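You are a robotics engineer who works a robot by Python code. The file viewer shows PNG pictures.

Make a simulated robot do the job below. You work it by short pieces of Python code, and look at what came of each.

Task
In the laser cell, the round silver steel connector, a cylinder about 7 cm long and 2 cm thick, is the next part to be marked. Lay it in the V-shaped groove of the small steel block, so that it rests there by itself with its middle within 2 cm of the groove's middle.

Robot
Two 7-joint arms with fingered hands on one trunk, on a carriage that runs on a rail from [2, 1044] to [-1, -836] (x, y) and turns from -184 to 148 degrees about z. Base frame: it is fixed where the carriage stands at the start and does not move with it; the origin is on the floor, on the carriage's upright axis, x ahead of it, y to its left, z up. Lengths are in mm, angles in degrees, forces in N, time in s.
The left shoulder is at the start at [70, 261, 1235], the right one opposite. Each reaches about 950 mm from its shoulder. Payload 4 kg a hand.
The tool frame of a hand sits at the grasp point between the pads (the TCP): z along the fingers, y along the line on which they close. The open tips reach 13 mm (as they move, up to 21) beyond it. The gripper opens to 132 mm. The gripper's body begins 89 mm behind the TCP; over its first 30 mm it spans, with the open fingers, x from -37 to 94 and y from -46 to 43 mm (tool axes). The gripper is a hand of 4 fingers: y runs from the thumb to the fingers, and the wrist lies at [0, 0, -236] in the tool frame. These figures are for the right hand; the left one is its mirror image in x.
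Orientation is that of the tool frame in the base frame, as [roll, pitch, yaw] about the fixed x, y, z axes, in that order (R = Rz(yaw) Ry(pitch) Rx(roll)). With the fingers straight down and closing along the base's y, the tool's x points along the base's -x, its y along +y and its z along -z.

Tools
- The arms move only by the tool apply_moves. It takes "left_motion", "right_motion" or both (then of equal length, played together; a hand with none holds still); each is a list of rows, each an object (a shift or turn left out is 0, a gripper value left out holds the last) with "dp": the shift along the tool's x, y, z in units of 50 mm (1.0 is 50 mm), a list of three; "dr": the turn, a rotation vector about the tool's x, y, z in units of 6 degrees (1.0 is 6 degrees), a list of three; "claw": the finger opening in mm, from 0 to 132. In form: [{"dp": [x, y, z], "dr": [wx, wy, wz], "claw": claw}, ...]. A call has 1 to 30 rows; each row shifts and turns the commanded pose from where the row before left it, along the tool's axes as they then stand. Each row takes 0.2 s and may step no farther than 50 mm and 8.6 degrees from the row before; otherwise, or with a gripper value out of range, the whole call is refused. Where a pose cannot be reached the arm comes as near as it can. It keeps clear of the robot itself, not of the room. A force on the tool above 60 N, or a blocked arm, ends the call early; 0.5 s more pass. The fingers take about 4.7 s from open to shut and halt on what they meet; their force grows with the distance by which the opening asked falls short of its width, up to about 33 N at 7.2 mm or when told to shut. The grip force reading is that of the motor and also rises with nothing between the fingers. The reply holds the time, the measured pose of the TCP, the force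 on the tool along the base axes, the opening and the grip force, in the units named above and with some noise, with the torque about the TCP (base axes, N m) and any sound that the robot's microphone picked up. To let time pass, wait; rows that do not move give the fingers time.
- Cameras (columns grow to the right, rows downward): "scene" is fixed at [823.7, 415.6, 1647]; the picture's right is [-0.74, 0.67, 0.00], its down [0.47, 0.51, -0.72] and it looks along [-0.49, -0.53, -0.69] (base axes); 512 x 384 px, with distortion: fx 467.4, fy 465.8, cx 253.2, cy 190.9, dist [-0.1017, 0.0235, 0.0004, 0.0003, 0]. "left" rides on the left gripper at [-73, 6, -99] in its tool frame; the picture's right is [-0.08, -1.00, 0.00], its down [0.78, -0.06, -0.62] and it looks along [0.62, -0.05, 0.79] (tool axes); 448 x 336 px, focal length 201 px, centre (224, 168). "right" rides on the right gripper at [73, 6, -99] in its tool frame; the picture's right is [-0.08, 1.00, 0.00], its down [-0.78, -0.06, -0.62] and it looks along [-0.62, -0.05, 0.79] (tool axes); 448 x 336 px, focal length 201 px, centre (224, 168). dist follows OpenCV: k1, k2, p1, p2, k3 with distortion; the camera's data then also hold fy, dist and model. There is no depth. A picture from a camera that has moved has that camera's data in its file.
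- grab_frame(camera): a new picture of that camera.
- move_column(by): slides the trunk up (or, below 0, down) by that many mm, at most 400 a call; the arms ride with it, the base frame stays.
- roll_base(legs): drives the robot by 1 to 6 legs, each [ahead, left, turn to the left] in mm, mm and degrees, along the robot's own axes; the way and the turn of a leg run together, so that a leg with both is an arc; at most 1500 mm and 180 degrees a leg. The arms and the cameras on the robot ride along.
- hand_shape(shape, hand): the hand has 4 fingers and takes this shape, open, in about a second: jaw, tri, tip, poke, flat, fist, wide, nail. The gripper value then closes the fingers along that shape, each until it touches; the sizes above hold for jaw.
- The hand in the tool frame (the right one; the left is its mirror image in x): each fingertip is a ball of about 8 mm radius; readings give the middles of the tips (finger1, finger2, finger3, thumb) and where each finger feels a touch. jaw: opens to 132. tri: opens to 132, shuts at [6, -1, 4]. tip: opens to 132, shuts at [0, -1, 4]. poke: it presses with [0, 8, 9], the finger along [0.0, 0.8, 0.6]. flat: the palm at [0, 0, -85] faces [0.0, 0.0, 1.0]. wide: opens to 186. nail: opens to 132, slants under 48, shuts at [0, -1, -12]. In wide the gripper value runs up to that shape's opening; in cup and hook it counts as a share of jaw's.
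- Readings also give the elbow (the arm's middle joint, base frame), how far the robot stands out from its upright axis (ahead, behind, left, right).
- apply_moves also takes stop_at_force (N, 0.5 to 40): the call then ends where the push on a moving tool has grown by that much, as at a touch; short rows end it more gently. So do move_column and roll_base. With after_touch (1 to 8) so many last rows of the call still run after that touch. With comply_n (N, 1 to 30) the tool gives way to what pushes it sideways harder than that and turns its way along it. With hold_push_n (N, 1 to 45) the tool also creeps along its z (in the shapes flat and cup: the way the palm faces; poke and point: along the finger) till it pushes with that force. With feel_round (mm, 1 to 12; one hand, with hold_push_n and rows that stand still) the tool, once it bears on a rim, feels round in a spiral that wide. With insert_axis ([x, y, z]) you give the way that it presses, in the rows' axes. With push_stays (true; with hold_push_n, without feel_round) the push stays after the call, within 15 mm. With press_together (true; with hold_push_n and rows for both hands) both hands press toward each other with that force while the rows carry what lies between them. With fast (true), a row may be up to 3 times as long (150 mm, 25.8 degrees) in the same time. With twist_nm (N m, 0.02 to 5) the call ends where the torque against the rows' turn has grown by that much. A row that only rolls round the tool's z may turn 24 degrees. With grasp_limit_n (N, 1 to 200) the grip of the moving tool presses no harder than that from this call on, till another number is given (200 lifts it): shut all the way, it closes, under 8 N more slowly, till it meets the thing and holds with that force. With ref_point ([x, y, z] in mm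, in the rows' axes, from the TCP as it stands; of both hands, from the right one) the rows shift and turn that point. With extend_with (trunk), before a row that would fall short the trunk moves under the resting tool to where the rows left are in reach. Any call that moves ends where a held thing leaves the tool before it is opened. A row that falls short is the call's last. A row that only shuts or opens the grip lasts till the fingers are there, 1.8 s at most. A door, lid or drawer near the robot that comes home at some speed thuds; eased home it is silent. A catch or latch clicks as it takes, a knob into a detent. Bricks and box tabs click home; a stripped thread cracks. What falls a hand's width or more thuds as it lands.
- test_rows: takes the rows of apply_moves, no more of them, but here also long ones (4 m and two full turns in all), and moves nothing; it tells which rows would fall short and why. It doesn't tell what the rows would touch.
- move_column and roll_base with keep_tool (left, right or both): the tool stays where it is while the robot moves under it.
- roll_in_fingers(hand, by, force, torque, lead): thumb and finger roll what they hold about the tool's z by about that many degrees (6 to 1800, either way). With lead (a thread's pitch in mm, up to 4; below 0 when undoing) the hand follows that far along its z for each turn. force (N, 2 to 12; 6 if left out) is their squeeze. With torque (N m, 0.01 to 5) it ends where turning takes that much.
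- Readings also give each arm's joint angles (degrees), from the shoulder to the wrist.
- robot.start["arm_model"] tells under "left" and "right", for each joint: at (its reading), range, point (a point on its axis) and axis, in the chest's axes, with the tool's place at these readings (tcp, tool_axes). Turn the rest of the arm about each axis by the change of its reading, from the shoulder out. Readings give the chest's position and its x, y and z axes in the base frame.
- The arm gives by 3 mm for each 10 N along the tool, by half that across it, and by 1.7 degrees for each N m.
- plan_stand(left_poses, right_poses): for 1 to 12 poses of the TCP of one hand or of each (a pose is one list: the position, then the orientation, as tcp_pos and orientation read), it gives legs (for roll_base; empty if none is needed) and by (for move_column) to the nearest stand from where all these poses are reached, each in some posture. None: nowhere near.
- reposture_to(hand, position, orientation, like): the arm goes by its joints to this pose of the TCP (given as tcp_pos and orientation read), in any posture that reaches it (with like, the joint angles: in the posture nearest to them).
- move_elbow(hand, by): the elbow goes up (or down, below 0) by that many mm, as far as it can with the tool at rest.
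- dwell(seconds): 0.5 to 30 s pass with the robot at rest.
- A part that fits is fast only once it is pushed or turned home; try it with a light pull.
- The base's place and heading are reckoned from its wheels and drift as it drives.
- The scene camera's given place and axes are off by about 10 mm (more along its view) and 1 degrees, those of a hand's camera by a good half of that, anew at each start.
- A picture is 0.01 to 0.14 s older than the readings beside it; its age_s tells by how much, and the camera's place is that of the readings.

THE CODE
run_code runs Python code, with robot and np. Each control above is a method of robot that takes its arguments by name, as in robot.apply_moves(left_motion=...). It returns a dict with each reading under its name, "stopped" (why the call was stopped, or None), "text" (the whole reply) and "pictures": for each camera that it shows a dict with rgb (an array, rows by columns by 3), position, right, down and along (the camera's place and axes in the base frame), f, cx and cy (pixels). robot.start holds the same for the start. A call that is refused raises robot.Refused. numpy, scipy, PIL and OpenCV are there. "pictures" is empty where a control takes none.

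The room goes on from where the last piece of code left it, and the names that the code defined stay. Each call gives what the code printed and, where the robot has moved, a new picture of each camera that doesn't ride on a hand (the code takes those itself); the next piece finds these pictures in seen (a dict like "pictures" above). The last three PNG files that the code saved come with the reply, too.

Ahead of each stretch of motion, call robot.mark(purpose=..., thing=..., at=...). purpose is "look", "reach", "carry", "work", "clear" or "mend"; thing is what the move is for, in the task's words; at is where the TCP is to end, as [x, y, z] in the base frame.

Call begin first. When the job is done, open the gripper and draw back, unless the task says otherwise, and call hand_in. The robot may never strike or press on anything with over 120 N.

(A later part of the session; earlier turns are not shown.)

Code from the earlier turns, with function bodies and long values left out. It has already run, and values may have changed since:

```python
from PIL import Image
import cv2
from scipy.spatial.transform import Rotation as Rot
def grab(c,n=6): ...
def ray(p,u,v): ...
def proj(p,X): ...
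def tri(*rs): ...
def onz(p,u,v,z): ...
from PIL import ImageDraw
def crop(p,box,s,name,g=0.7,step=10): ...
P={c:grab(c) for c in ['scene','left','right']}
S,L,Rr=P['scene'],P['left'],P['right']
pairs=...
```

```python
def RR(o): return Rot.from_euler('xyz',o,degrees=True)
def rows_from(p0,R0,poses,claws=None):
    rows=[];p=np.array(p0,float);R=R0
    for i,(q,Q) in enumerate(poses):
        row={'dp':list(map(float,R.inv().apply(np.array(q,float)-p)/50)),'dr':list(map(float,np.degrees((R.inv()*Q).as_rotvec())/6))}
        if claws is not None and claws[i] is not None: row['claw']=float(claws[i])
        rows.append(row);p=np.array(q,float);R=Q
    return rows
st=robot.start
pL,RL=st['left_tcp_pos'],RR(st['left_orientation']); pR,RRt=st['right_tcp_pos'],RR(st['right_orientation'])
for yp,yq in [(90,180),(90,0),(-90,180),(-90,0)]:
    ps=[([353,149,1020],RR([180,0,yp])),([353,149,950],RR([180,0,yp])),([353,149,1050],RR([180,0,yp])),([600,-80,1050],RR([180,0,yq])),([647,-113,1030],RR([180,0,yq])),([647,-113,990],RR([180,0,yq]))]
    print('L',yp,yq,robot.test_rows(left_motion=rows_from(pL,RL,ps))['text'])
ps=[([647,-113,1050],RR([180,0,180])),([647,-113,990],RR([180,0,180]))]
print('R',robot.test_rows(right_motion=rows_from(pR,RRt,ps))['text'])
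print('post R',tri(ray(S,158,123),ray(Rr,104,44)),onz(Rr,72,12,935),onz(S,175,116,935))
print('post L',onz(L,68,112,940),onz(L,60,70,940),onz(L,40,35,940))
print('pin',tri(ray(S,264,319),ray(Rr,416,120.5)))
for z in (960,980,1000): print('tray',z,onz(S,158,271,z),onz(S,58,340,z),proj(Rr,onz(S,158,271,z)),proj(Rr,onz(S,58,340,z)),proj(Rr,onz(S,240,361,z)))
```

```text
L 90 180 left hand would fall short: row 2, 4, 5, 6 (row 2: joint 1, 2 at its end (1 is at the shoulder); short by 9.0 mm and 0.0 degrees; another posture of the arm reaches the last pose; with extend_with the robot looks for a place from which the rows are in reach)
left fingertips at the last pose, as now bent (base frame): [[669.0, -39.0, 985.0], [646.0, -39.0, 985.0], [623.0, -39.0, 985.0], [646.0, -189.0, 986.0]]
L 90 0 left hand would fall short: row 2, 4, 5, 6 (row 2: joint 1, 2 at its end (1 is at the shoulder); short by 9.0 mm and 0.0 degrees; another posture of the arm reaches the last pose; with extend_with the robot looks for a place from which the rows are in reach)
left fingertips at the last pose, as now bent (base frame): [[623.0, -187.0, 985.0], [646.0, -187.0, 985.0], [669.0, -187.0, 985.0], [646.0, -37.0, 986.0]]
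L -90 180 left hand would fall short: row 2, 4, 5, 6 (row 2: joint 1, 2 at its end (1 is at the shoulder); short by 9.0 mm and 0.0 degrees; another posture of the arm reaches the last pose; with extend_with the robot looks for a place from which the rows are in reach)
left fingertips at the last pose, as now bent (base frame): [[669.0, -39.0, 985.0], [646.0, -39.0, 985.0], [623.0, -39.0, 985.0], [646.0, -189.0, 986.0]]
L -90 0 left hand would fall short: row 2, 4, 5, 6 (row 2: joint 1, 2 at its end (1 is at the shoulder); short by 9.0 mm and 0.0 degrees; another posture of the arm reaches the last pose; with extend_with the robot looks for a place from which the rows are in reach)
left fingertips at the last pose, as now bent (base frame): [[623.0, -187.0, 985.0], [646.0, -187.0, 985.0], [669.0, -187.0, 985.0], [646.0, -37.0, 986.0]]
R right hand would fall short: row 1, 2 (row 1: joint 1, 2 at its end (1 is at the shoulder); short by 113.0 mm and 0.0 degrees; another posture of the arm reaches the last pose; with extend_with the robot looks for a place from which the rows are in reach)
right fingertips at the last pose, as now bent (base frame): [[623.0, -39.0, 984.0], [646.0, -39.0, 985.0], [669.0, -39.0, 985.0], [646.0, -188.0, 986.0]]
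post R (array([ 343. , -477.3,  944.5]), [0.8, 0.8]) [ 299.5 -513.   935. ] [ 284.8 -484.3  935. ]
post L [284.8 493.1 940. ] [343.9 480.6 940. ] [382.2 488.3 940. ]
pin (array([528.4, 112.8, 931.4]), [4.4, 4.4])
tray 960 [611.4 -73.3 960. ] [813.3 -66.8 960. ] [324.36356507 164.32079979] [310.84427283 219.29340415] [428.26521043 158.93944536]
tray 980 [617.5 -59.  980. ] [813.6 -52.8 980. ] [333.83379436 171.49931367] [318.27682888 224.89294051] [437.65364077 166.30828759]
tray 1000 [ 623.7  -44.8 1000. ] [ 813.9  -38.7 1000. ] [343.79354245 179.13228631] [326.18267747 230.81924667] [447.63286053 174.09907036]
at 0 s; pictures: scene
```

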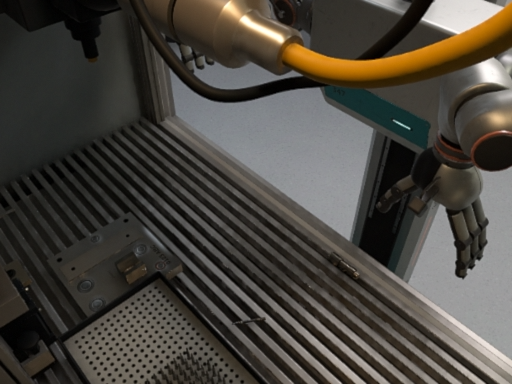

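```python
from scipy.optimize import least_squares
AM=st['arm_model']
def fk(side,q,base=(0,0,0),H=1236.1):
    m=AM[side];R=np.eye(3);t=np.zeros(3);pts=[];ax=[]
    for i in range(7):
        p=np.array(m['point'][i]);a=np.array(m['axis'][i]);a=a/np.linalg.norm(a)
        pts.append(R@p+t);ax.append(R@a)
        Ri=cv2.Rodrigues(a*np.radians(q[i]-m['at'][i]))[0]
        t=R@(p-Ri@p)+t;R=R@Ri
    pts.append(R@np.array(m['tcp'])+t)
    T=R@np.array(m['tool_axes']).T
    B=cv2.Rodrigues(np.array([0,0,np.radians(base[2])]))[0]
    return np.array(pts)@B.T+[base[0],base[1],H],B@T,np.array(ax)@B.T
def ik(side,p,Rm,q0,base=(0,0,0),H=1236.1,fix=None):
    rg=np.array(AM[side]['range'])
    def f(q):
        pts,T,_=fk(side,q,base,H)
        r=list(pts[-1]-p)+list(300*cv2.Rodrigues(T.T@Rm)[0].ravel())+list(0.01*(q-q0))
        if fix: r.append(3*(q[fix[0]]-fix[1]))
        return r
    s=least_squares(f,np.clip(q0,rg[:,0]+.1,rg[:,1]-.1),bounds=(rg[:,0],rg[:,1]))
    return s.x,np.linalg.norm(s.fun[:6])
np.set_printoptions(precision=1,suppress=True,linewidth=160)
q0=np.array(AM['left']['at'])
r=robot.test_rows(left_motion=rows_from(pL,RL,[([353,149,1020],RR([180,0,90]))])); print({k:v for k,v in r.items() if k!='pictures'})
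for H in (1236,1136,1056,986):
  for z in (1030,950):
    for j2 in (135,141,146):
        q,e=ik('left',np.array([353,149,z]),RR([180,0,90]).as_matrix(),q0,H=H,fix=(1,j2))
        pts,_,_=fk('left',q,H=H); print(H,z,q,round(e,1),'elbow',pts[3],'j5',pts[4])
```

```text
{'stopped': None, 'text': 'every row is in reach\nleft fingertips at the last pose, as now bent (base frame): [[427.0, 126.0, 1015.0], [427.0, 149.0, 1015.0], [427.0, 172.0, 1015.0], [277.0, 149.0, 1016.0]]', 'every row is in reach': '', 'left fingertips at the last pose, as now bent (base frame)': [[427.0, 126.0, 1015.0], [427.0, 149.0, 1015.0], [427.0, 172.0, 1015.0], [277.0, 149.0, 1016.0]]}
1236 1030 [-66.  139.   68.7 129.1 -78.8  73.9 -96.8] 9.5 elbow [ 349.   483.4 1347.7] j5 [ 391.8  384.1 1326.2]
1236 1030 [-66.  141.3  68.5 128.4 -78.7  74.  -95.4] 0.7 elbow [ 357.   471.1 1351.2] j5 [ 397.3  371.1 1328.1]
1236 1030 [-54.1 146.   54.6 128.7 -73.4  62.5 -98.7] 0.0 elbow [ 342.5  448.2 1410.8] j5 [ 387.   355.9 1370. ]
1236 950 [-66.  142.5  54.  129.2 -87.3  60.2 -95.1] 20.0 elbow [ 361.6  467.8 1345.7] j5 [ 401.   376.6 1297.8]
1236 950 [-66.  145.1  53.7 128.5 -87.1  59.8 -93.5] 11.0 elbow [ 370.1  453.2 1349.3] j5 [ 406.8  362.  1299.4]
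1236 950 [-66.  147.   53.4 128.  -87.1  59.6 -92.3] 4.7 elbow [ 375.6  442.8 1351.6] j5 [ 410.5  351.7 1300.3]
1136 1030 [-65.1 137.7  85.  124.9 -68.1  88.6 -98.3] 5.8 elbow [ 340.2  488.6 1258.4] j5 [ 384.3  388.1 1268.8]
1136 1030 [ -48.9  141.    66.2  125.   -61.7   76.6 -104. ] 0.0 elbow [ 310.2  473.2 1328.6] j5 [ 362.8  376.8 1318.5]
1136 1030 [ -35.5  146.    50.1  125.9  -54.1   65.5 -112.1] 0.0 elbow [ 273.5  449.4 1386.8] j5 [ 336.1  362.8 1359.6]
1136 950 [-66.  138.5  72.3 128.6 -76.6  77.1 -97.1] 8.1 elbow [ 346.8  485.7 1248.8] j5 [ 390.   385.3 1233.9]
1136 950 [-63.9 141.   69.7 128.  -75.8  75.4 -96.4] 0.0 elbow [ 351.4  472.6 1261.9] j5 [ 393.2  372.4 1242.8]
1136 950 [ -50.1  146.    53.6  128.5  -69.3   62.5 -101.2] 0.0 elbow [ 329.7  448.4 1329. ] j5 [ 377.7  357.1 1290. ]
1056 1030 [ -53.1  138.2   83.3  118.8  -57.3   92.1 -103.7] 6.4 elbow [ 311.1  485.9 1232.3] j5 [ 361.6  390.5 1254.5]
1056 1030 [ -39.8  141.    67.3  118.9  -51.5   83.4 -110.3] 0.0 elbow [ 276.3  473.  1284.7] j5 [ 336.4  380.9 1292.1]
1056 1030 [ -25.4  146.    49.5  120.2  -43.    73.5 -120.5] 0.0 elbow [ 226.4  449.6 1338.5] j5 [ 299.5  367.5 1330.4]
1056 950 [-65.1 137.7  85.  124.9 -68.1  88.6 -98.3] 5.8 elbow [ 340.2  488.6 1178.4] j5 [ 384.3  388.1 1188.8]
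1056 950 [ -48.9  141.    66.2  125.   -61.7   76.6 -104. ] 0.0 elbow [ 310.2  473.2 1248.6] j5 [ 362.8  376.8 1238.5]
1056 950 [ -35.5  146.    50.1  125.9  -54.1   65.5 -112.1] 0.0 elbow [ 273.5  449.4 1306.8] j5 [ 336.1  362.8 1279.6]
986 1030 [ -44.9  139.5   82.6  111.5  -50.    97.3 -108.4] 8.2 elbow [ 287.1  479.6 1197.9] j5 [ 342.1  390.6 1232.9]
986 1030 [ -44.6  141.1   82.   110.5  -49.8   97.4 -108.2] 0.2 elbow [ 290.3  470.8 1203.4] j5 [ 345.   381.2 1237.2]
986 1030 [ -21.3  146.    52.6  112.4  -37.5   83.4 -124.1] 0.0 elbow [ 205.1  448.7 1279.8] j5 [ 281.4  370.1 1292.3]
986 950 [ -54.5  138.1   83.4  119.7  -58.5   91.5 -103. ] 6.3 elbow [ 314.7  486.5 1156.5] j5 [ 364.5  390.3 1177. ]
986 950 [ -40.5  141.    66.7  119.9  -52.4   82.2 -109.7] 0.0 elbow [ 279.1  473.1 1212.1] j5 [ 338.8  380.4 1216.7]
986 950 [ -26.3  146.    49.4  121.1  -44.1   72.2 -119.7] 0.0 elbow [ 231.2  449.6 1265.7] j5 [ 303.4  367.  1254.9]
at 0 s; pictures: scene
```

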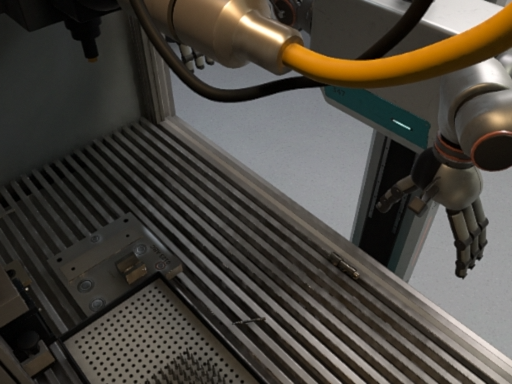

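```python
def skel(side,q,base=(0,0,0),H=1236.1):
    pts,T,ax=fk(side,q,base,H)
    a5=ax[4]; fe=pts[4]+a5*((pts[5]-pts[4])@a5)   # forearm end
    a3=ax[2]; ue=pts[2]+a3*((pts[3]-pts[2])@a3)
    segs=[(pts[1],ue),(ue,pts[3]),(pts[3],pts[4]),(pts[4],fe),(fe,pts[5]),(pts[5],pts[7]-T[:,2]*60)]
    return np.vstack([np.linspace(a,b,12) for a,b in segs]),pts,fe
def postd(X):
    dx=np.maximum(np.maximum(290-X[:,0],X[:,0]-1100),0); dy=np.maximum(483-np.abs(X[:,1]),0)
    return np.hypot(dx,dy).min()
def bez(cp,s):
    cp=[np.array(c,float) for c in cp]
    while len(cp)>1: cp=[a*(1-s)+b*s for a,b in zip(cp[:-1],cp[1:])]
    return cp[0]
print('start L',postd(skel('left',q0)[0]),'R',postd(skel('right',AM['right']['at'])[0]))
for cp in ([pR,[230,-270,1229],[150,-430,1229]],[pR,[200,-280,1229],[120,-470,1229]]):
    q=np.array(AM['right']['at']);ps=[]
    for s in np.linspace(0.1,1,10):
        p=bez(cp,s);q,e=ik('right',p,RRt.as_matrix(),q);X,pts,fe=skel('right',q);ps.append((p,RRt))
        print(p,q,round(e,1),'el',pts[3],'fe',fe,'post',round(postd(X)),'xmax',round(X[:,0].max()))
    print(robot.test_rows(right_motion=rows_from(pR,RRt,ps))['text'])
for by,hd in [(-112,-30),(-160,-25),(-200,-20),(-250,-20),(-300,-15),(-450,0)]:
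  for H in (1070,):
    for yw in (180,0):
        qq=np.array([-55,140,50,90,-60,70,-30 if yw==180 else 150.])
        q,e=ik('left',np.array([647,-113,990]),RR([180,0,yw]).as_matrix(),qq,base=(0,by,hd),H=H)
        X,pts,fe=skel('left',q,(0,by,hd),H); print(by,hd,H,yw,q,round(e,1),pts[3],fe)
```

```text
start L 28.270833026283476 R 51.24022328170281
[ 359.9 -284.9 1229.3] [ -3.5 136.5  20.3 120.1 -42.8  77.9 125.3] 0.0 el [ 116.2 -509.5 1511.7] fe [ 396.7 -338.2 1465.7] post 58 xmax 397
[ 330.  -286.9 1229.3] [  1.4 134.4  18.9 124.5 -42.8  79.1 127.2] 0.0 el [  93.2 -520.  1504.9] fe [ 368.6 -339.  1465.6] post 68 xmax 369
[ 301.8 -292.4 1229.2] [  6.5 131.7  17.3 128.2 -43.   81.2 128.8] 0.0 el [  70.8 -532.8 1492.9] fe [ 341.9 -343.4 1465.6] post 77 xmax 342
[ 275.3 -301.5 1229.1] [ 12.8 129.2  14.2 131.4 -43.   83.7 129.5] 0.0 el [  46.2 -545.1 1478.2] fe [ 315.9 -352.  1465.5] post 85 xmax 316
[ 250.3 -314.1 1229.1] [ 20.1 126.3  10.1 133.9 -43.2  87.2 129.6] 0.0 el [  21.5 -558.  1458.1] fe [ 291.  -364.5 1465.5] post 91 xmax 291
[ 227.  -330.2 1229.1] [ 30.  125.6   2.3 135.8 -43.1  90.2 127.1] 0.0 el [ -11.6 -563.4 1440.5] fe [ 265.5 -382.4 1465.4] post 95 xmax 265
[ 205.3 -349.9 1229. ] [ 40.7 126.2  -6.9 136.8 -43.4  93.6 122.9] 0.0 el [ -47.8 -564.  1420.9] fe [ 240.  -404.7 1465.4] post 93 xmax 240
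[ 185.3 -373.1 1229. ] [ 51.  128.4 -16.6 136.7 -44.5  97.3 117.1] 0.0 el [ -85.2 -558.8 1400.7] fe [ 214.2 -431.2 1465.4] post 92 xmax 214
[ 166.8 -399.8 1229. ] [ 59.3 132.3 -25.5 135.5 -46.3 100.5 109.5] 0.0 el [-122.4 -545.9 1383.3] fe [ 187.9 -461.3 1465.3] post 104 xmax 188
[ 150. -430. 1229.] [ 65.9 135.4 -32.8 133.1 -49.4 104.2 102. ] 0.0 el [-150.3 -535.  1363.6] fe [ 162.9 -493.8 1465.3] post 127 xmax 163
every row is in reach
right fingertips at the last pose, as now bent (base frame): [[127.0, -356.0, 1224.0], [150.0, -356.0, 1224.0], [173.0, -356.0, 1224.0], [150.0, -505.0, 1224.0]]
[ 354.2 -287.1 1229.3] [ -2.4 136.   19.7 120.9 -42.9  78.2 125.5] 0.0 el [ 110.8 -512.4 1509.9] fe [ 391.2 -340.4 1465.7] post 58 xmax 391
[ 319.2 -291.7 1229.3] [  3.3 132.7  18.4 125.8 -43.4  80.4 127.9] 0.0 el [  84.6 -528.  1497.6] fe [ 358.5 -343.3 1465.6] post 69 xmax 358
[ 286.5 -300.2 1229.2] [  9.9 129.2  16.1 130.  -43.7  83.4 129.7] 0.0 el [  58.2 -544.3 1479.9] fe [ 327.3 -350.6 1465.6] post 79 xmax 327
[ 256.1 -312.7 1229.1] [ 17.8 125.6  12.1 133.2 -43.8  87.4 130.5] 0.0 el [  31.1 -560.1 1457.2] fe [ 297.6 -362.5 1465.5] post 87 xmax 298
[ 227.8 -329.1 1229.1] [ 29.  124.4   3.9 135.7 -43.4  90.8 128.3] 0.0 el [  -5.4 -567.2 1437.1] fe [ 267.4 -380.4 1465.5] post 95 xmax 267
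[ 201.8 -349.4 1229.1] [ 41.4 125.1  -6.6 137.1 -43.4  94.6 124. ] 0.0 el [ -46.4 -568.  1415.2] fe [ 237.5 -403.6 1465.4] post 95 xmax 238
[ 178.  -373.7 1229. ] [ 53.1 128.4 -17.6 137.3 -44.2  98.3 117.1] 0.0 el [ -91.3 -558.9 1394.6] fe [ 207.  -431.8 1465.4] post 98 xmax 207
[ 156.5 -401.9 1229. ] [ 62.1 133.2 -27.1 136.  -46.2 101.9 108.6] 0.0 el [-133.  -542.6 1375.1] fe [ 176.5 -463.7 1465.3] post 115 xmax 177
[ 137.1 -434.  1229. ] [ 68.  138.2 -34.7 133.2 -49.3 105.   99. ] 0.0 el [-166.9 -522.8 1359.4] fe [ 146.7 -498.4 1465.3] post 143 xmax 147
[ 120. -470. 1229.] [ 73.  140.6 -40.5 129.1 -53.7 109.   90.9] 0.0 el [-185.9 -513.3 1339.4] fe [ 120.4 -535.2 1465.3] post 170 xmax 120
every row is in reach
right fingertips at the last pose, as now bent (base frame): [[97.0, -396.0, 1224.0], [120.0, -396.0, 1224.0], [143.0, -397.0, 1224.0], [120.0, -545.0, 1224.0]]
-112 -30 1070 180 [-42.3 137.2  39.2  86.7 -55.8  80.1 -34.4] 0.0 [ 493.2  179.9 1265.9] [ 700.4  -76.4 1226.4]
-112 -30 1070 0 [-43.2 136.6  40.9  86.6 -56.8  80.9 146.1] 0.0 [ 495.5  181.6 1261.4] [ 700.8  -76.9 1226.4]
-160 -25 1070 180 [-43.7 138.   40.8  85.6 -56.   80.5 -39. ] 0.0 [ 470.2  166.9 1263.7] [ 697.4  -72.3 1226.3]
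-160 -25 1070 0 [-44.2 137.7  41.6  85.5 -56.5  80.9 141.3] 0.0 [ 471.3  167.8 1261.5] [ 697.6  -72.5 1226.4]
-200 -20 1070 180 [-46.5 139.6  43.8  83.1 -56.4  81.4 -43.2] 0.0 [ 449.6  153.4 1258.7] [ 694.2  -68.7 1226.4]
-200 -20 1070 0 [-46.4 139.7  43.6  83.1 -56.3  81.3 136.7] 0.0 [ 449.4  153.2 1259.1] [ 694.2  -68.6 1226.4]
-250 -20 1070 180 [-42.3 134.3  39.5  85.5 -57.7  81.8 -47. ] 0.0 [ 432.   139.5 1256.6] [ 691.2  -65.6 1226.4]
-250 -20 1070 0 [-41.1 135.2  37.1  85.6 -56.2  80.7 132.2] 0.0 [ 429.5  136.7 1262.8] [ 690.6  -65.  1226.4]
-300 -15 1070 180 [-45.6 135.1  42.8  81.9 -58.6  83.3 -52.7] 0.0 [ 407.6  117.4 1248.7] [ 686.3  -61.5 1226.4]
-300 -15 1070 0 [-46.4 134.7  44.3  81.8 -59.5  84.  127.7] 0.0 [ 408.9  118.9 1245.2] [ 686.7  -61.7 1226.4]
-450 0 1070 180 [-61.  140.8  60.5  63.  -65.8  91.5 -71.7] 0.0 [ 345.2   25.2 1205. ] [ 667.4  -51.5 1226.4]
-450 0 1070 0 [-60.4 141.   59.4  63.  -65.1  91.  108.1] 0.0 [ 344.6   24.4 1207.4] [ 667.2  -51.4 1226.4]
at 0 s; pictures: scene
```

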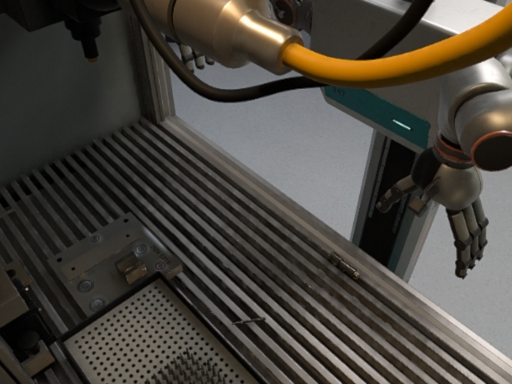

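```python
def ease(n): 
    t=np.arange(1,n+1)/n; return t*t*(3-2*t)
def show(r,side='left'):
    for k in ['t','stopped']+[k for k in r if k.startswith(side)]+['robot x, y, heading','chest position','stands out']:
        if k in r: print(k,r[k])
    for k in r:
        if not k.startswith(('left','right')) and k not in ('t','stopped','text','pictures','robot x, y, heading','chest position','stands out','chest axes','trunk travel left (down, up)'): print('*',k,r[k])
cp=[pR,[230,-265,1229],[160,-420,1229]]
ps=[(bez(cp,s),RRt) for s in ease(12)]
robot.mark(purpose='clear',thing='laser cell',at=cp[-1])
r=robot.apply_moves(right_motion=rows_from(pR,RRt,ps)); print(r['text'])
R2=grab('right',3); crop(R2,(0,0,448,336),3,'a.png',g=0.7,step=20)
```

```text
t: 2.9
left_tcp_pos: [349.5, 261.7, 1129.8]
left_orientation: [-180.0, 0.1, -179.9]
left_wrist_force: [-0.6, 0.6, -0.4]
left_torque: [0.05, 0.02, -0.01]
left_width: 131.9
left_finger_force: 0.1
left_shape: jaw
left_fingertips: [[-23.0, 73.5, 5.3], [-0.1, 73.3, 4.5], [22.4, 74.4, 5.7], [0.0, -75.8, 3.4]]
left_joint angles: [-19.4, 131.5, 28.9, 129.8, -56.7, 68.8, -38.8]
left_elbow: [183.6, 528.9, 1467.7]
right_tcp_pos: [159.4, -420.1, 1228.4]
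right_orientation: [179.9, 0.1, 179.9]
right_wrist_force: [-0.9, -0.1, 0.4]
right_torque: [-0.01, 0.0, -0.03]
right_width: 132.0
right_finger_force: 0.0
right_shape: jaw
right_fingertips: [[22.9, 74.2, 4.4], [-0.3, 74.2, 4.6], [-22.8, 74.3, 5.2], [0.2, -75.4, 3.3]]
right_joint angles: [67.8, 125.6, -29.2, 133.6, -49.5, 108.8, 112.2]
right_elbow: [-108.2, -573.4, 1338.3]
right joints allow a turn about the tool's z of: [70.0, -290.0]
trunk travel left (down, up): [-713.0, 227.0]
robot x, y, heading: [0.9, 4.5, -0.1]
stands out: [453.0, 219.0, 1255.0, 1046.0]
chest position: [-0.8, -0.3, 1234.1]
chest axes: [[1.0, 0.0001, 0.0002], [-0.0001, 1.0, -0.0002], [-0.0002, 0.0002, 1.0]]
at 3 s; pictures: scene, a.png
```

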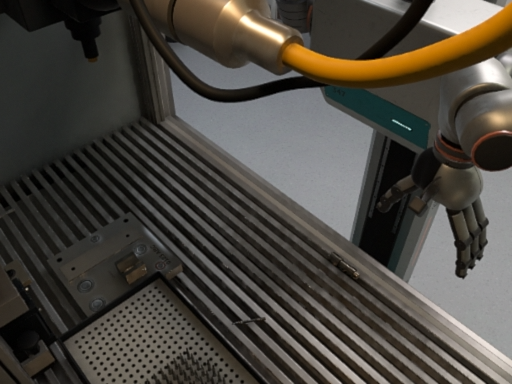

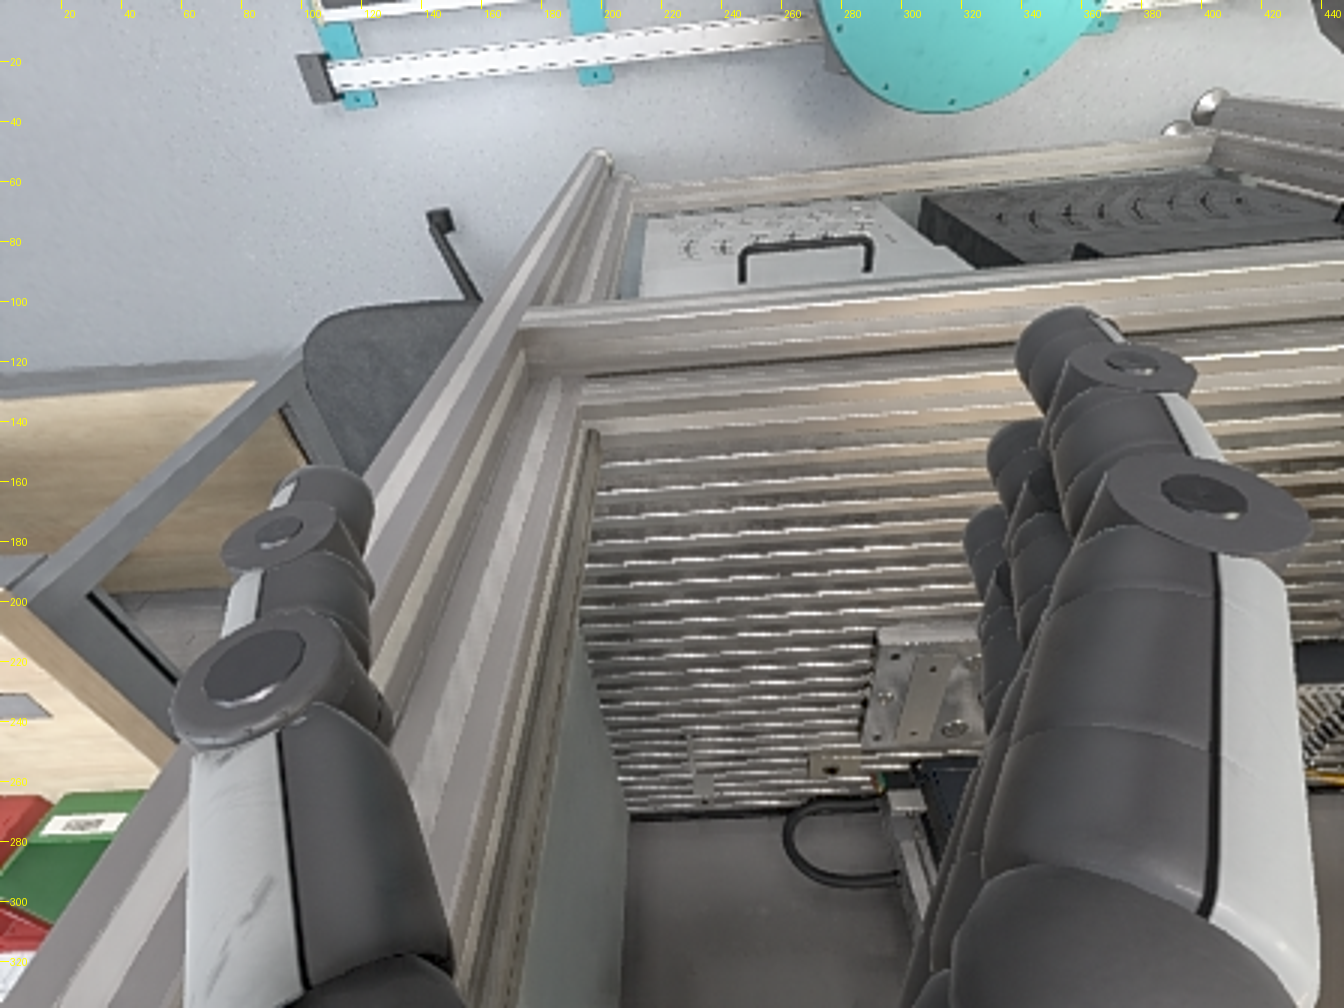

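```python
crop(R2,(100,30,260,170),7,'a.png',g=1,step=10)
for uv in [(195,51),(198,50),(202,51),(204,58),(212,59)]: print(uv,onz(R2,*uv,0),onz(R2,*uv,40))
for uv in [(403,35),(407,33),(408,42),(392,43)]: print(uv,onz(R2,*uv,0),onz(R2,*uv,40))
for uv in [(173,104),(174,110),(176,125),(195,125),(194,135),(200,144)]: print(uv,[onz(R2,*uv,z) for z in (850,900,940)])
for uv in [(160,100),(121,157),(60,250),(0,333)]:
    o,d=ray(R2,*uv); print(uv,o,[ (o+d*(x-o[0])/d[0]).round() for x in (210,230,250)])
X,pts,fe=skel('right',r['right_joint angles']);print(pts,fe)
print(tri(ray(R2,195,125),ray(Rr,69,0)),tri(ray(R2,194,135),ray(Rr,86,14)),tri(ray(R2,200,144),ray(Rr,100,30)))
for a,b in [((298.3,218.6),(255.1,159.7)),((311,223),(271.8,166)),((292,245.6),(254.3,202.6)),((276.5,256.5),(240,220))]: print(tri(ray(R2,*a),ray(Rr,*b)))
```

```text
(195, 51) [ 256.2 -591.1    0. ] [ 251.  -585.7   40. ]
(198, 50) [ 252.6 -573.1    0. ] [ 247.5 -568.3   40. ]
(202, 51) [ 259.4 -550.9    0. ] [ 254.1 -546.8   40. ]
(204, 58) [ 295.8 -544.4    0. ] [ 289.5 -540.5   40. ]
(212, 59) [ 304.7 -498.2    0. ] [ 298.1 -495.7   40. ]
(403, 35) [270.1 569.4   0. ] [264.5 539.7  40. ]
(407, 33) [262.2 587.    0. ] [256.9 556.8  40. ]
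(408, 42) [306.6 613.1   0. ] [299.9 582.1  40. ]
(392, 43) [304.5 525.1   0. ] [297.9 496.8  40. ]
(173, 104) [array([ 252.2, -549.2,  850. ]), array([ 234.6, -535. ,  900. ]), array([ 220.5, -523.7,  940. ])]
(174, 110) [array([ 267.2, -550.2,  850. ]), array([ 248., -536.,  900.]), array([ 232.7, -524.5,  940. ])]
(176, 125) [array([ 307.1, -554.4,  850. ]), array([ 283.7, -539.7,  900. ]), array([ 265. , -527.9,  940. ])]
(195, 125) [array([ 311. , -505.6,  850. ]), array([ 287.2, -496. ,  900. ]), array([ 268.2, -488.3,  940. ])]
(194, 135) [array([ 339.6, -513.1,  850. ]), array([ 312.8, -502.7,  900. ]), array([ 291.3, -494.4,  940. ])]
(200, 144) [array([ 368.5, -501.4,  850. ]), array([ 338.7, -492.2,  900. ]), array([ 314.8, -484.9,  940. ])]
(160, 100) [  84.4 -414.2 1326.3] [array([ 210., -546.,  942.]), array([ 230., -567.,  881.]), array([ 250., -588.,  820.])]
(121, 157) [  84.4 -414.2 1326.3] [array([ 210., -545., 1133.]), array([ 230., -565., 1102.]), array([ 250., -586., 1071.])]
(60, 250) [  84.4 -414.2 1326.3] [array([ 210., -542., 1249.]), array([ 230., -562., 1237.]), array([ 250., -582., 1224.])]
(0, 333) [  84.4 -414.2 1326.3] [array([ 210., -544., 1296.]), array([ 230., -564., 1291.]), array([ 250., -585., 1286.])]
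[[  70.  -188.  1236.1]
 [  70.  -261.1 1236.1]
 [   9.7 -351.9 1260.7]
 [-109.  -572.9 1338.7]
 [ -13.5 -559.9 1392.3]
 [ 159.1 -420.2 1465.4]
 [ 159.2 -420.1 1410.4]
 [ 159.6 -419.7 1229. ]] [ 183.5 -480.2 1465.3]
(array([ 279.6, -499.1,  933.6]), [11.7, 11.7]) (array([ 302.6, -499.5,  920.5]), [1.2, 1.2]) (array([ 325.6, -487.9,  921.6]), [0.4, 0.4])
(array([ 595.9, -228.9,  944.7]), [0.9, 0.9])
(array([ 613.7, -189.8,  950. ]), [1.1, 1.1])
(array([ 741.8, -229.3,  946.9]), [0.9, 0.9])
(array([ 832.3, -271.8,  935.3]), [0.2, 0.2])
at 3 s; pictures: a.png
```

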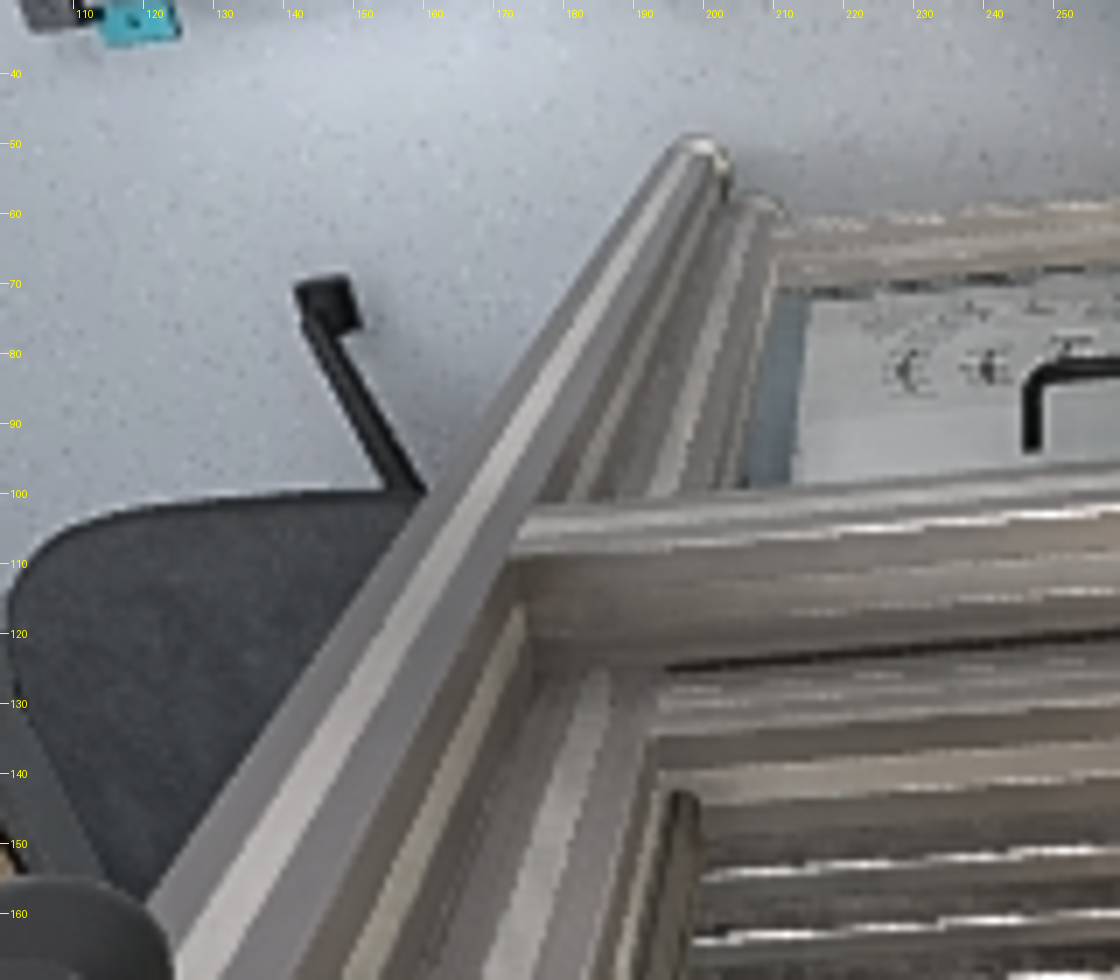

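```python
L1=grab('left',4)
robot.mark(purpose='reach',thing='round silver steel connector',at=[367,130,1130])
r=robot.roll_base(legs=[[0,-108,-4]]); print(r['text'])
L2=grab('left',4); crop(L2,(0,0,448,336),3,'a.png',g=0.7,step=20)
R3=grab('right',3); crop(R3,(0,0,448,336),3,'b.png',g=0.7,step=20)
```

```text
t: 4.6
left_tcp_pos: [366.4, 129.7, 1130.2]
left_orientation: [-179.9, 0.1, 176.0]
left_wrist_force: [0.6, 0.0, 0.0]
left_torque: [-0.01, -0.01, 0.01]
left_width: 131.9
left_finger_force: 0.0
left_shape: jaw
left_fingertips: [[-23.0, 73.5, 5.3], [-0.1, 73.3, 4.5], [22.4, 74.4, 5.7], [0.0, -75.8, 3.4]]
left_joint angles: [-19.4, 131.5, 28.9, 129.8, -56.7, 68.8, -38.8]
left_elbow: [217.3, 406.1, 1472.6]
right_tcp_pos: [130.5, -535.8, 1227.9]
right_orientation: [-179.9, 0.1, 176.0]
right_wrist_force: [0.4, -0.3, 1.0]
right_torque: [0.0, -0.01, 0.01]
right_width: 132.0
right_finger_force: 0.1
right_shape: jaw
right_fingertips: [[22.9, 74.2, 4.4], [-0.3, 74.2, 4.6], [-22.8, 74.3, 5.2], [0.2, -75.4, 3.3]]
right_joint angles: [67.8, 125.6, -29.1, 133.6, -49.5, 108.8, 112.2]
right_elbow: [-146.1, -672.6, 1338.3]
trunk travel left (down, up): [-712.0, 228.0]
robot x, y, heading: [2.0, -104.8, -4.1]
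stands out: [454.0, 218.0, 1366.0, 945.0]
chest position: [0.9, -105.6, 1235.2]
chest axes: [[0.9975, -0.0705, -0.0001], [0.0705, 0.9975, -0.0007], [0.0002, 0.0007, 1.0]]
at 5 s; pictures: scene, a.png, b.png
```

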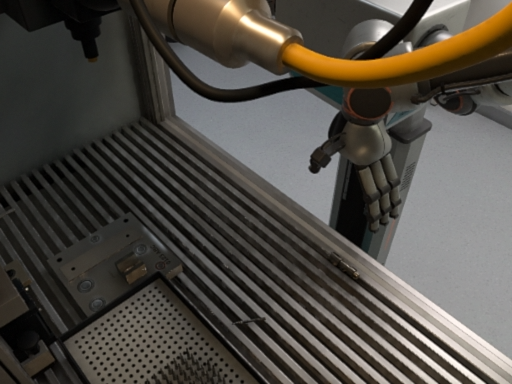

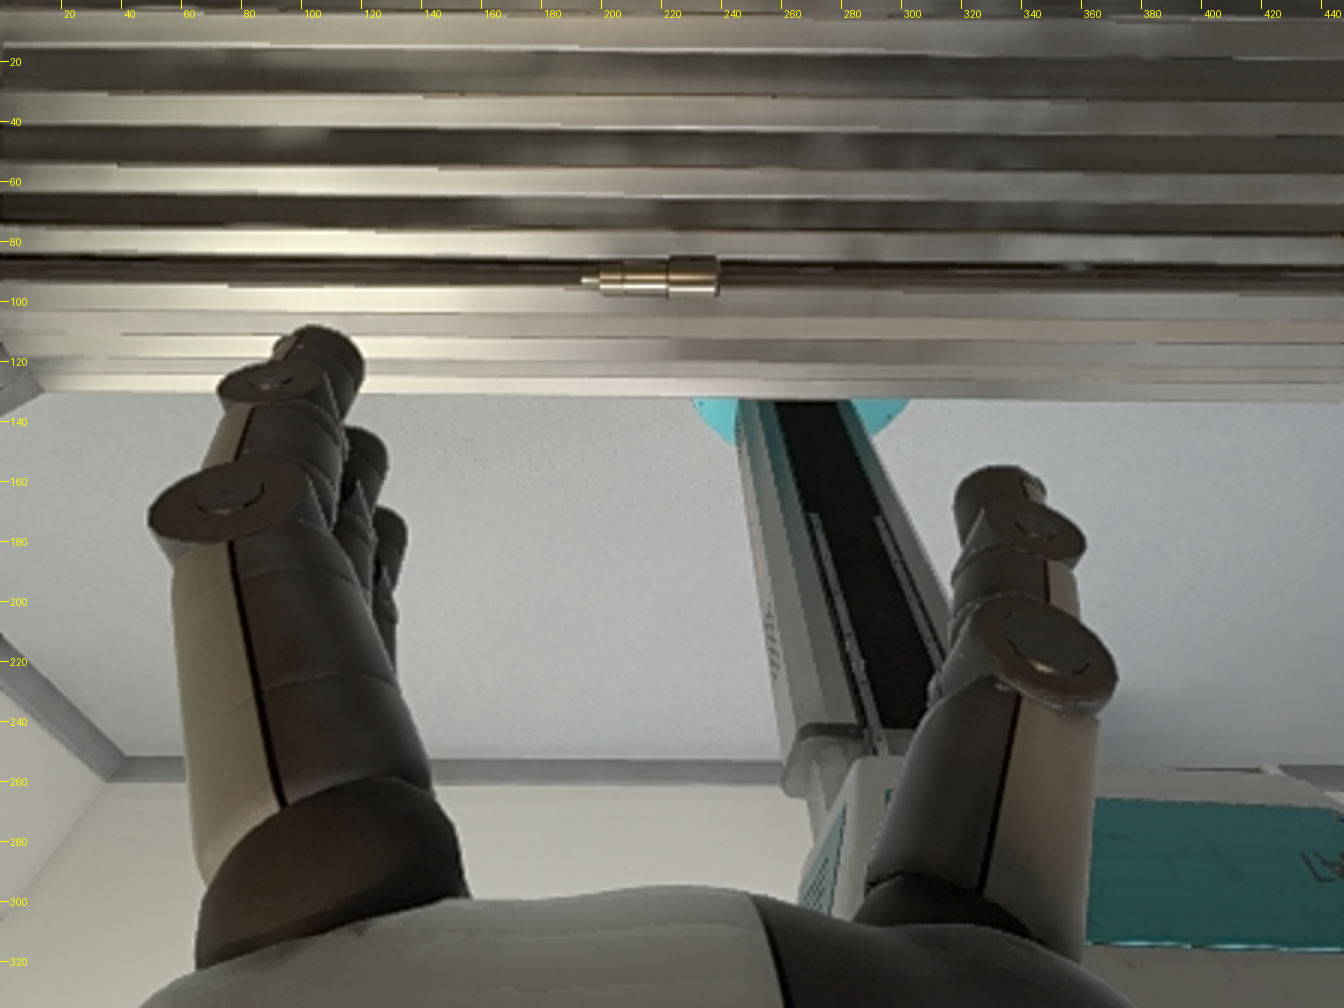

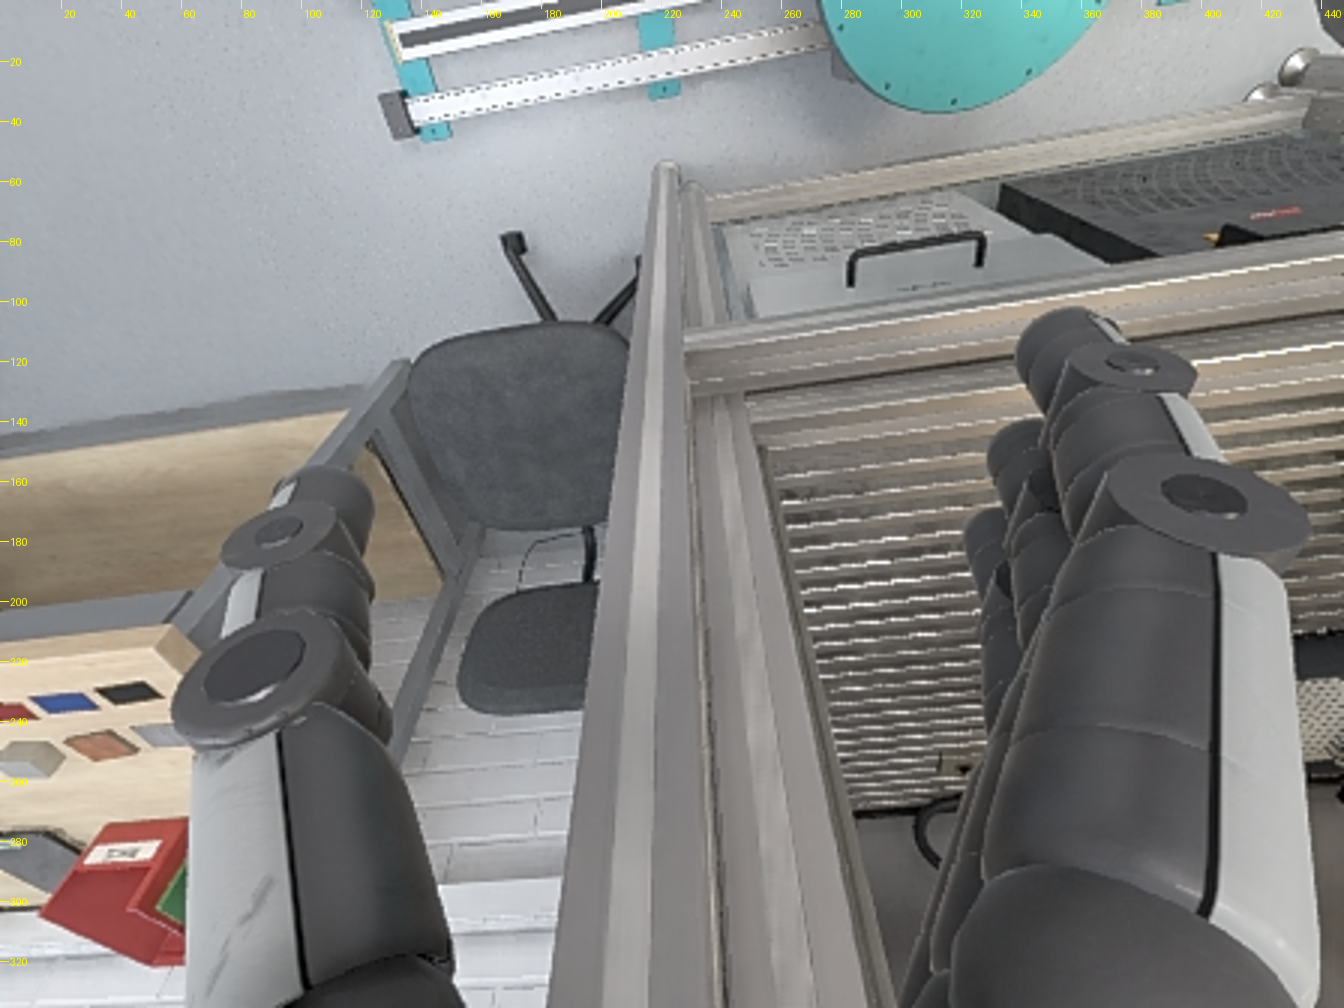

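```python
cur=r
crop(L2,(180,70,255,115),15,'a.png',step=5)
crop(L1,(270,62,345,112),15,'b.png',step=5)
for nm,a,b in [('step',(222.2,91.8),(311.5,86.8)),('end',(238.8,92),(328.5,88)),('ring',(199.5,92.3),(289,85)),('tip',(192.7,92.2),(283,84.7))]:
    print(nm,tri(ray(L2,*a),ray(L1,*b)))
for t in cur['left_fingertips']:
    print(proj(L2,np.array(cur['left_tcp_pos'])+RR(cur['left_orientation']).apply(t)))
```

```text
step (array([344.3, 132.5, 919.8]), [0.2, 0.2])
end (array([344.9, 107.6, 921.8]), [0.0, 0.0])
ring (array([344. , 166.7, 920.7]), [0.2, 0.2])
tip (array([344.7, 176.5, 923.4]), [0.1, 0.1])
[ 94.7 116.3]
[106.3 151.9]
[114.7 178.1]
[341.7 167.8]
at 5 s; pictures: a.png, b.png
```

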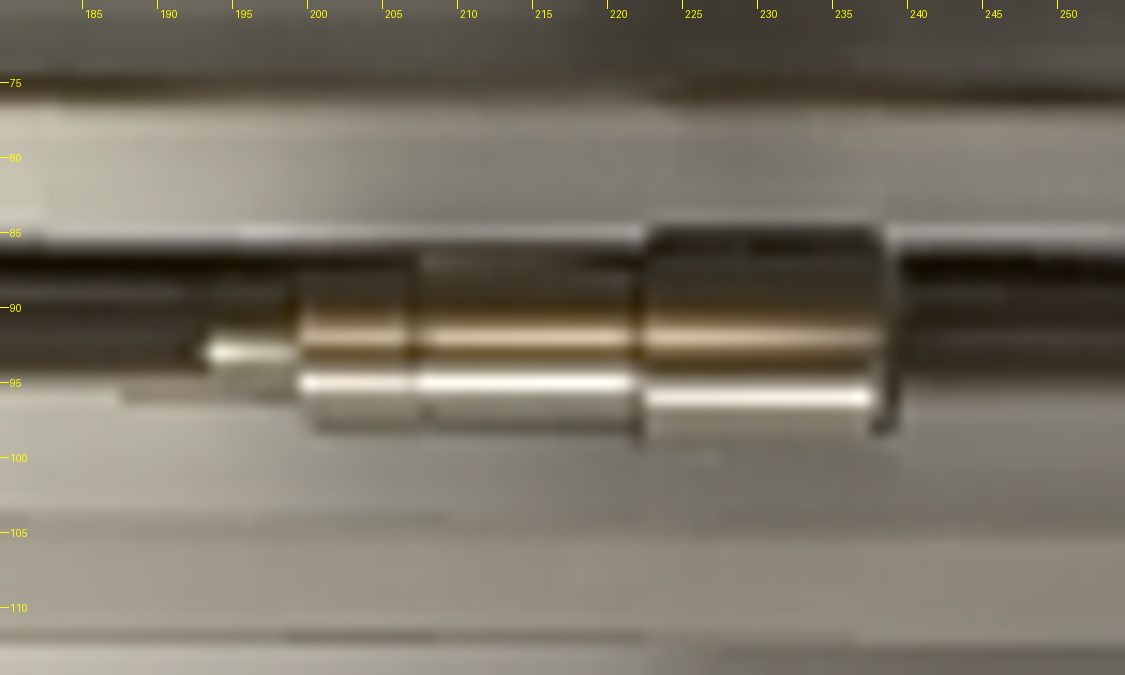

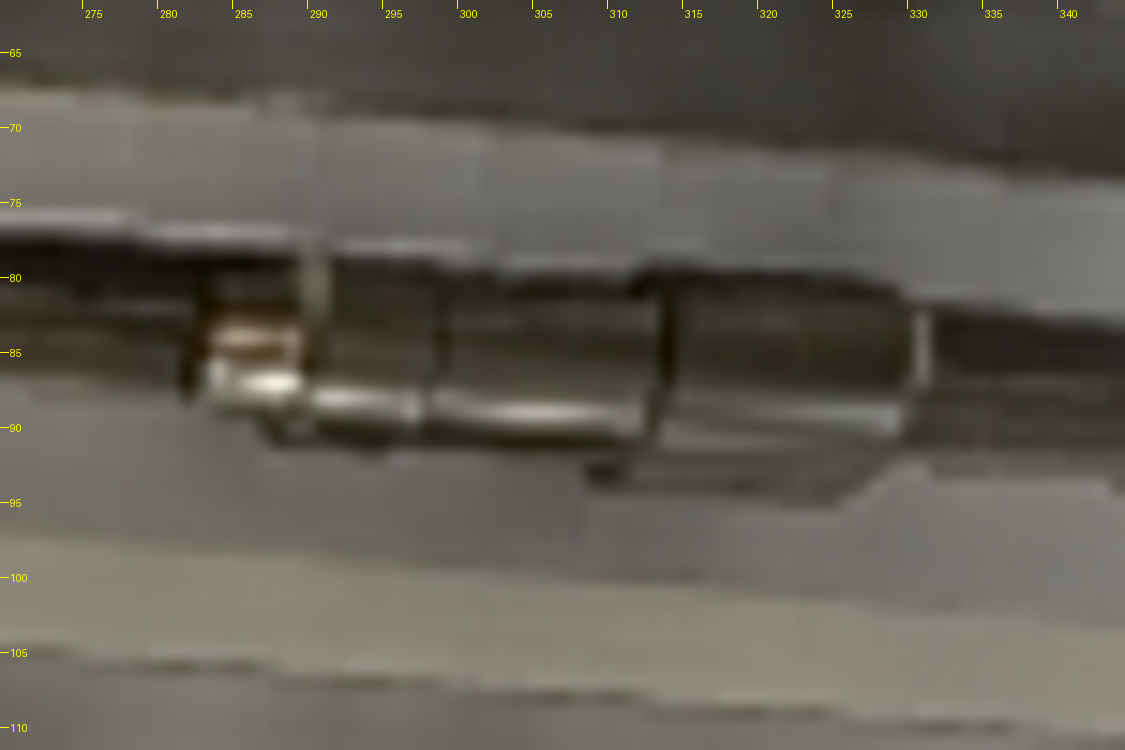

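```python
obs=[('L1',L1,None),('L2',L2,cur)]
robot.mark(purpose='reach',thing='round silver steel connector',at=[366,130,1025])
cur=robot.move_column(by=-105); show(cur)
L3=grab('left',4); c3=cur
crop(L3,(165,85,265,145),12,'a.png',step=5)
crop(L3,(70,95,160,205),9,'b.png',step=10)
crop(L3,(300,140,380,210),12,'c.png',step=10)
```

```text
t 6.5
stopped None
left_tcp_pos [367.3, 129.0, 1025.2]
left_orientation [-179.9, 0.2, 176.1]
left_wrist_force [0.4, 0.0, -0.1]
left_torque [-0.02, 0.03, 0.02]
left_width 131.9
left_finger_force 0.0
left_shape jaw
left_fingertips [[-23.0, 73.5, 5.3], [-0.1, 73.3, 4.5], [22.4, 74.4, 5.7], [0.0, -75.8, 3.4]]
left_joint angles [-19.2, 131.5, 28.9, 129.7, -56.5, 69.0, -39.0]
left_elbow [218.4, 412.1, 1362.8]
robot x, y, heading [2.0, -104.9, -4.1]
chest position [0.7, -106.9, 1129.2]
stands out [453.0, 218.0, 1366.0, 945.0]
at 6 s; pictures: scene, a.png, b.png, c.png
```

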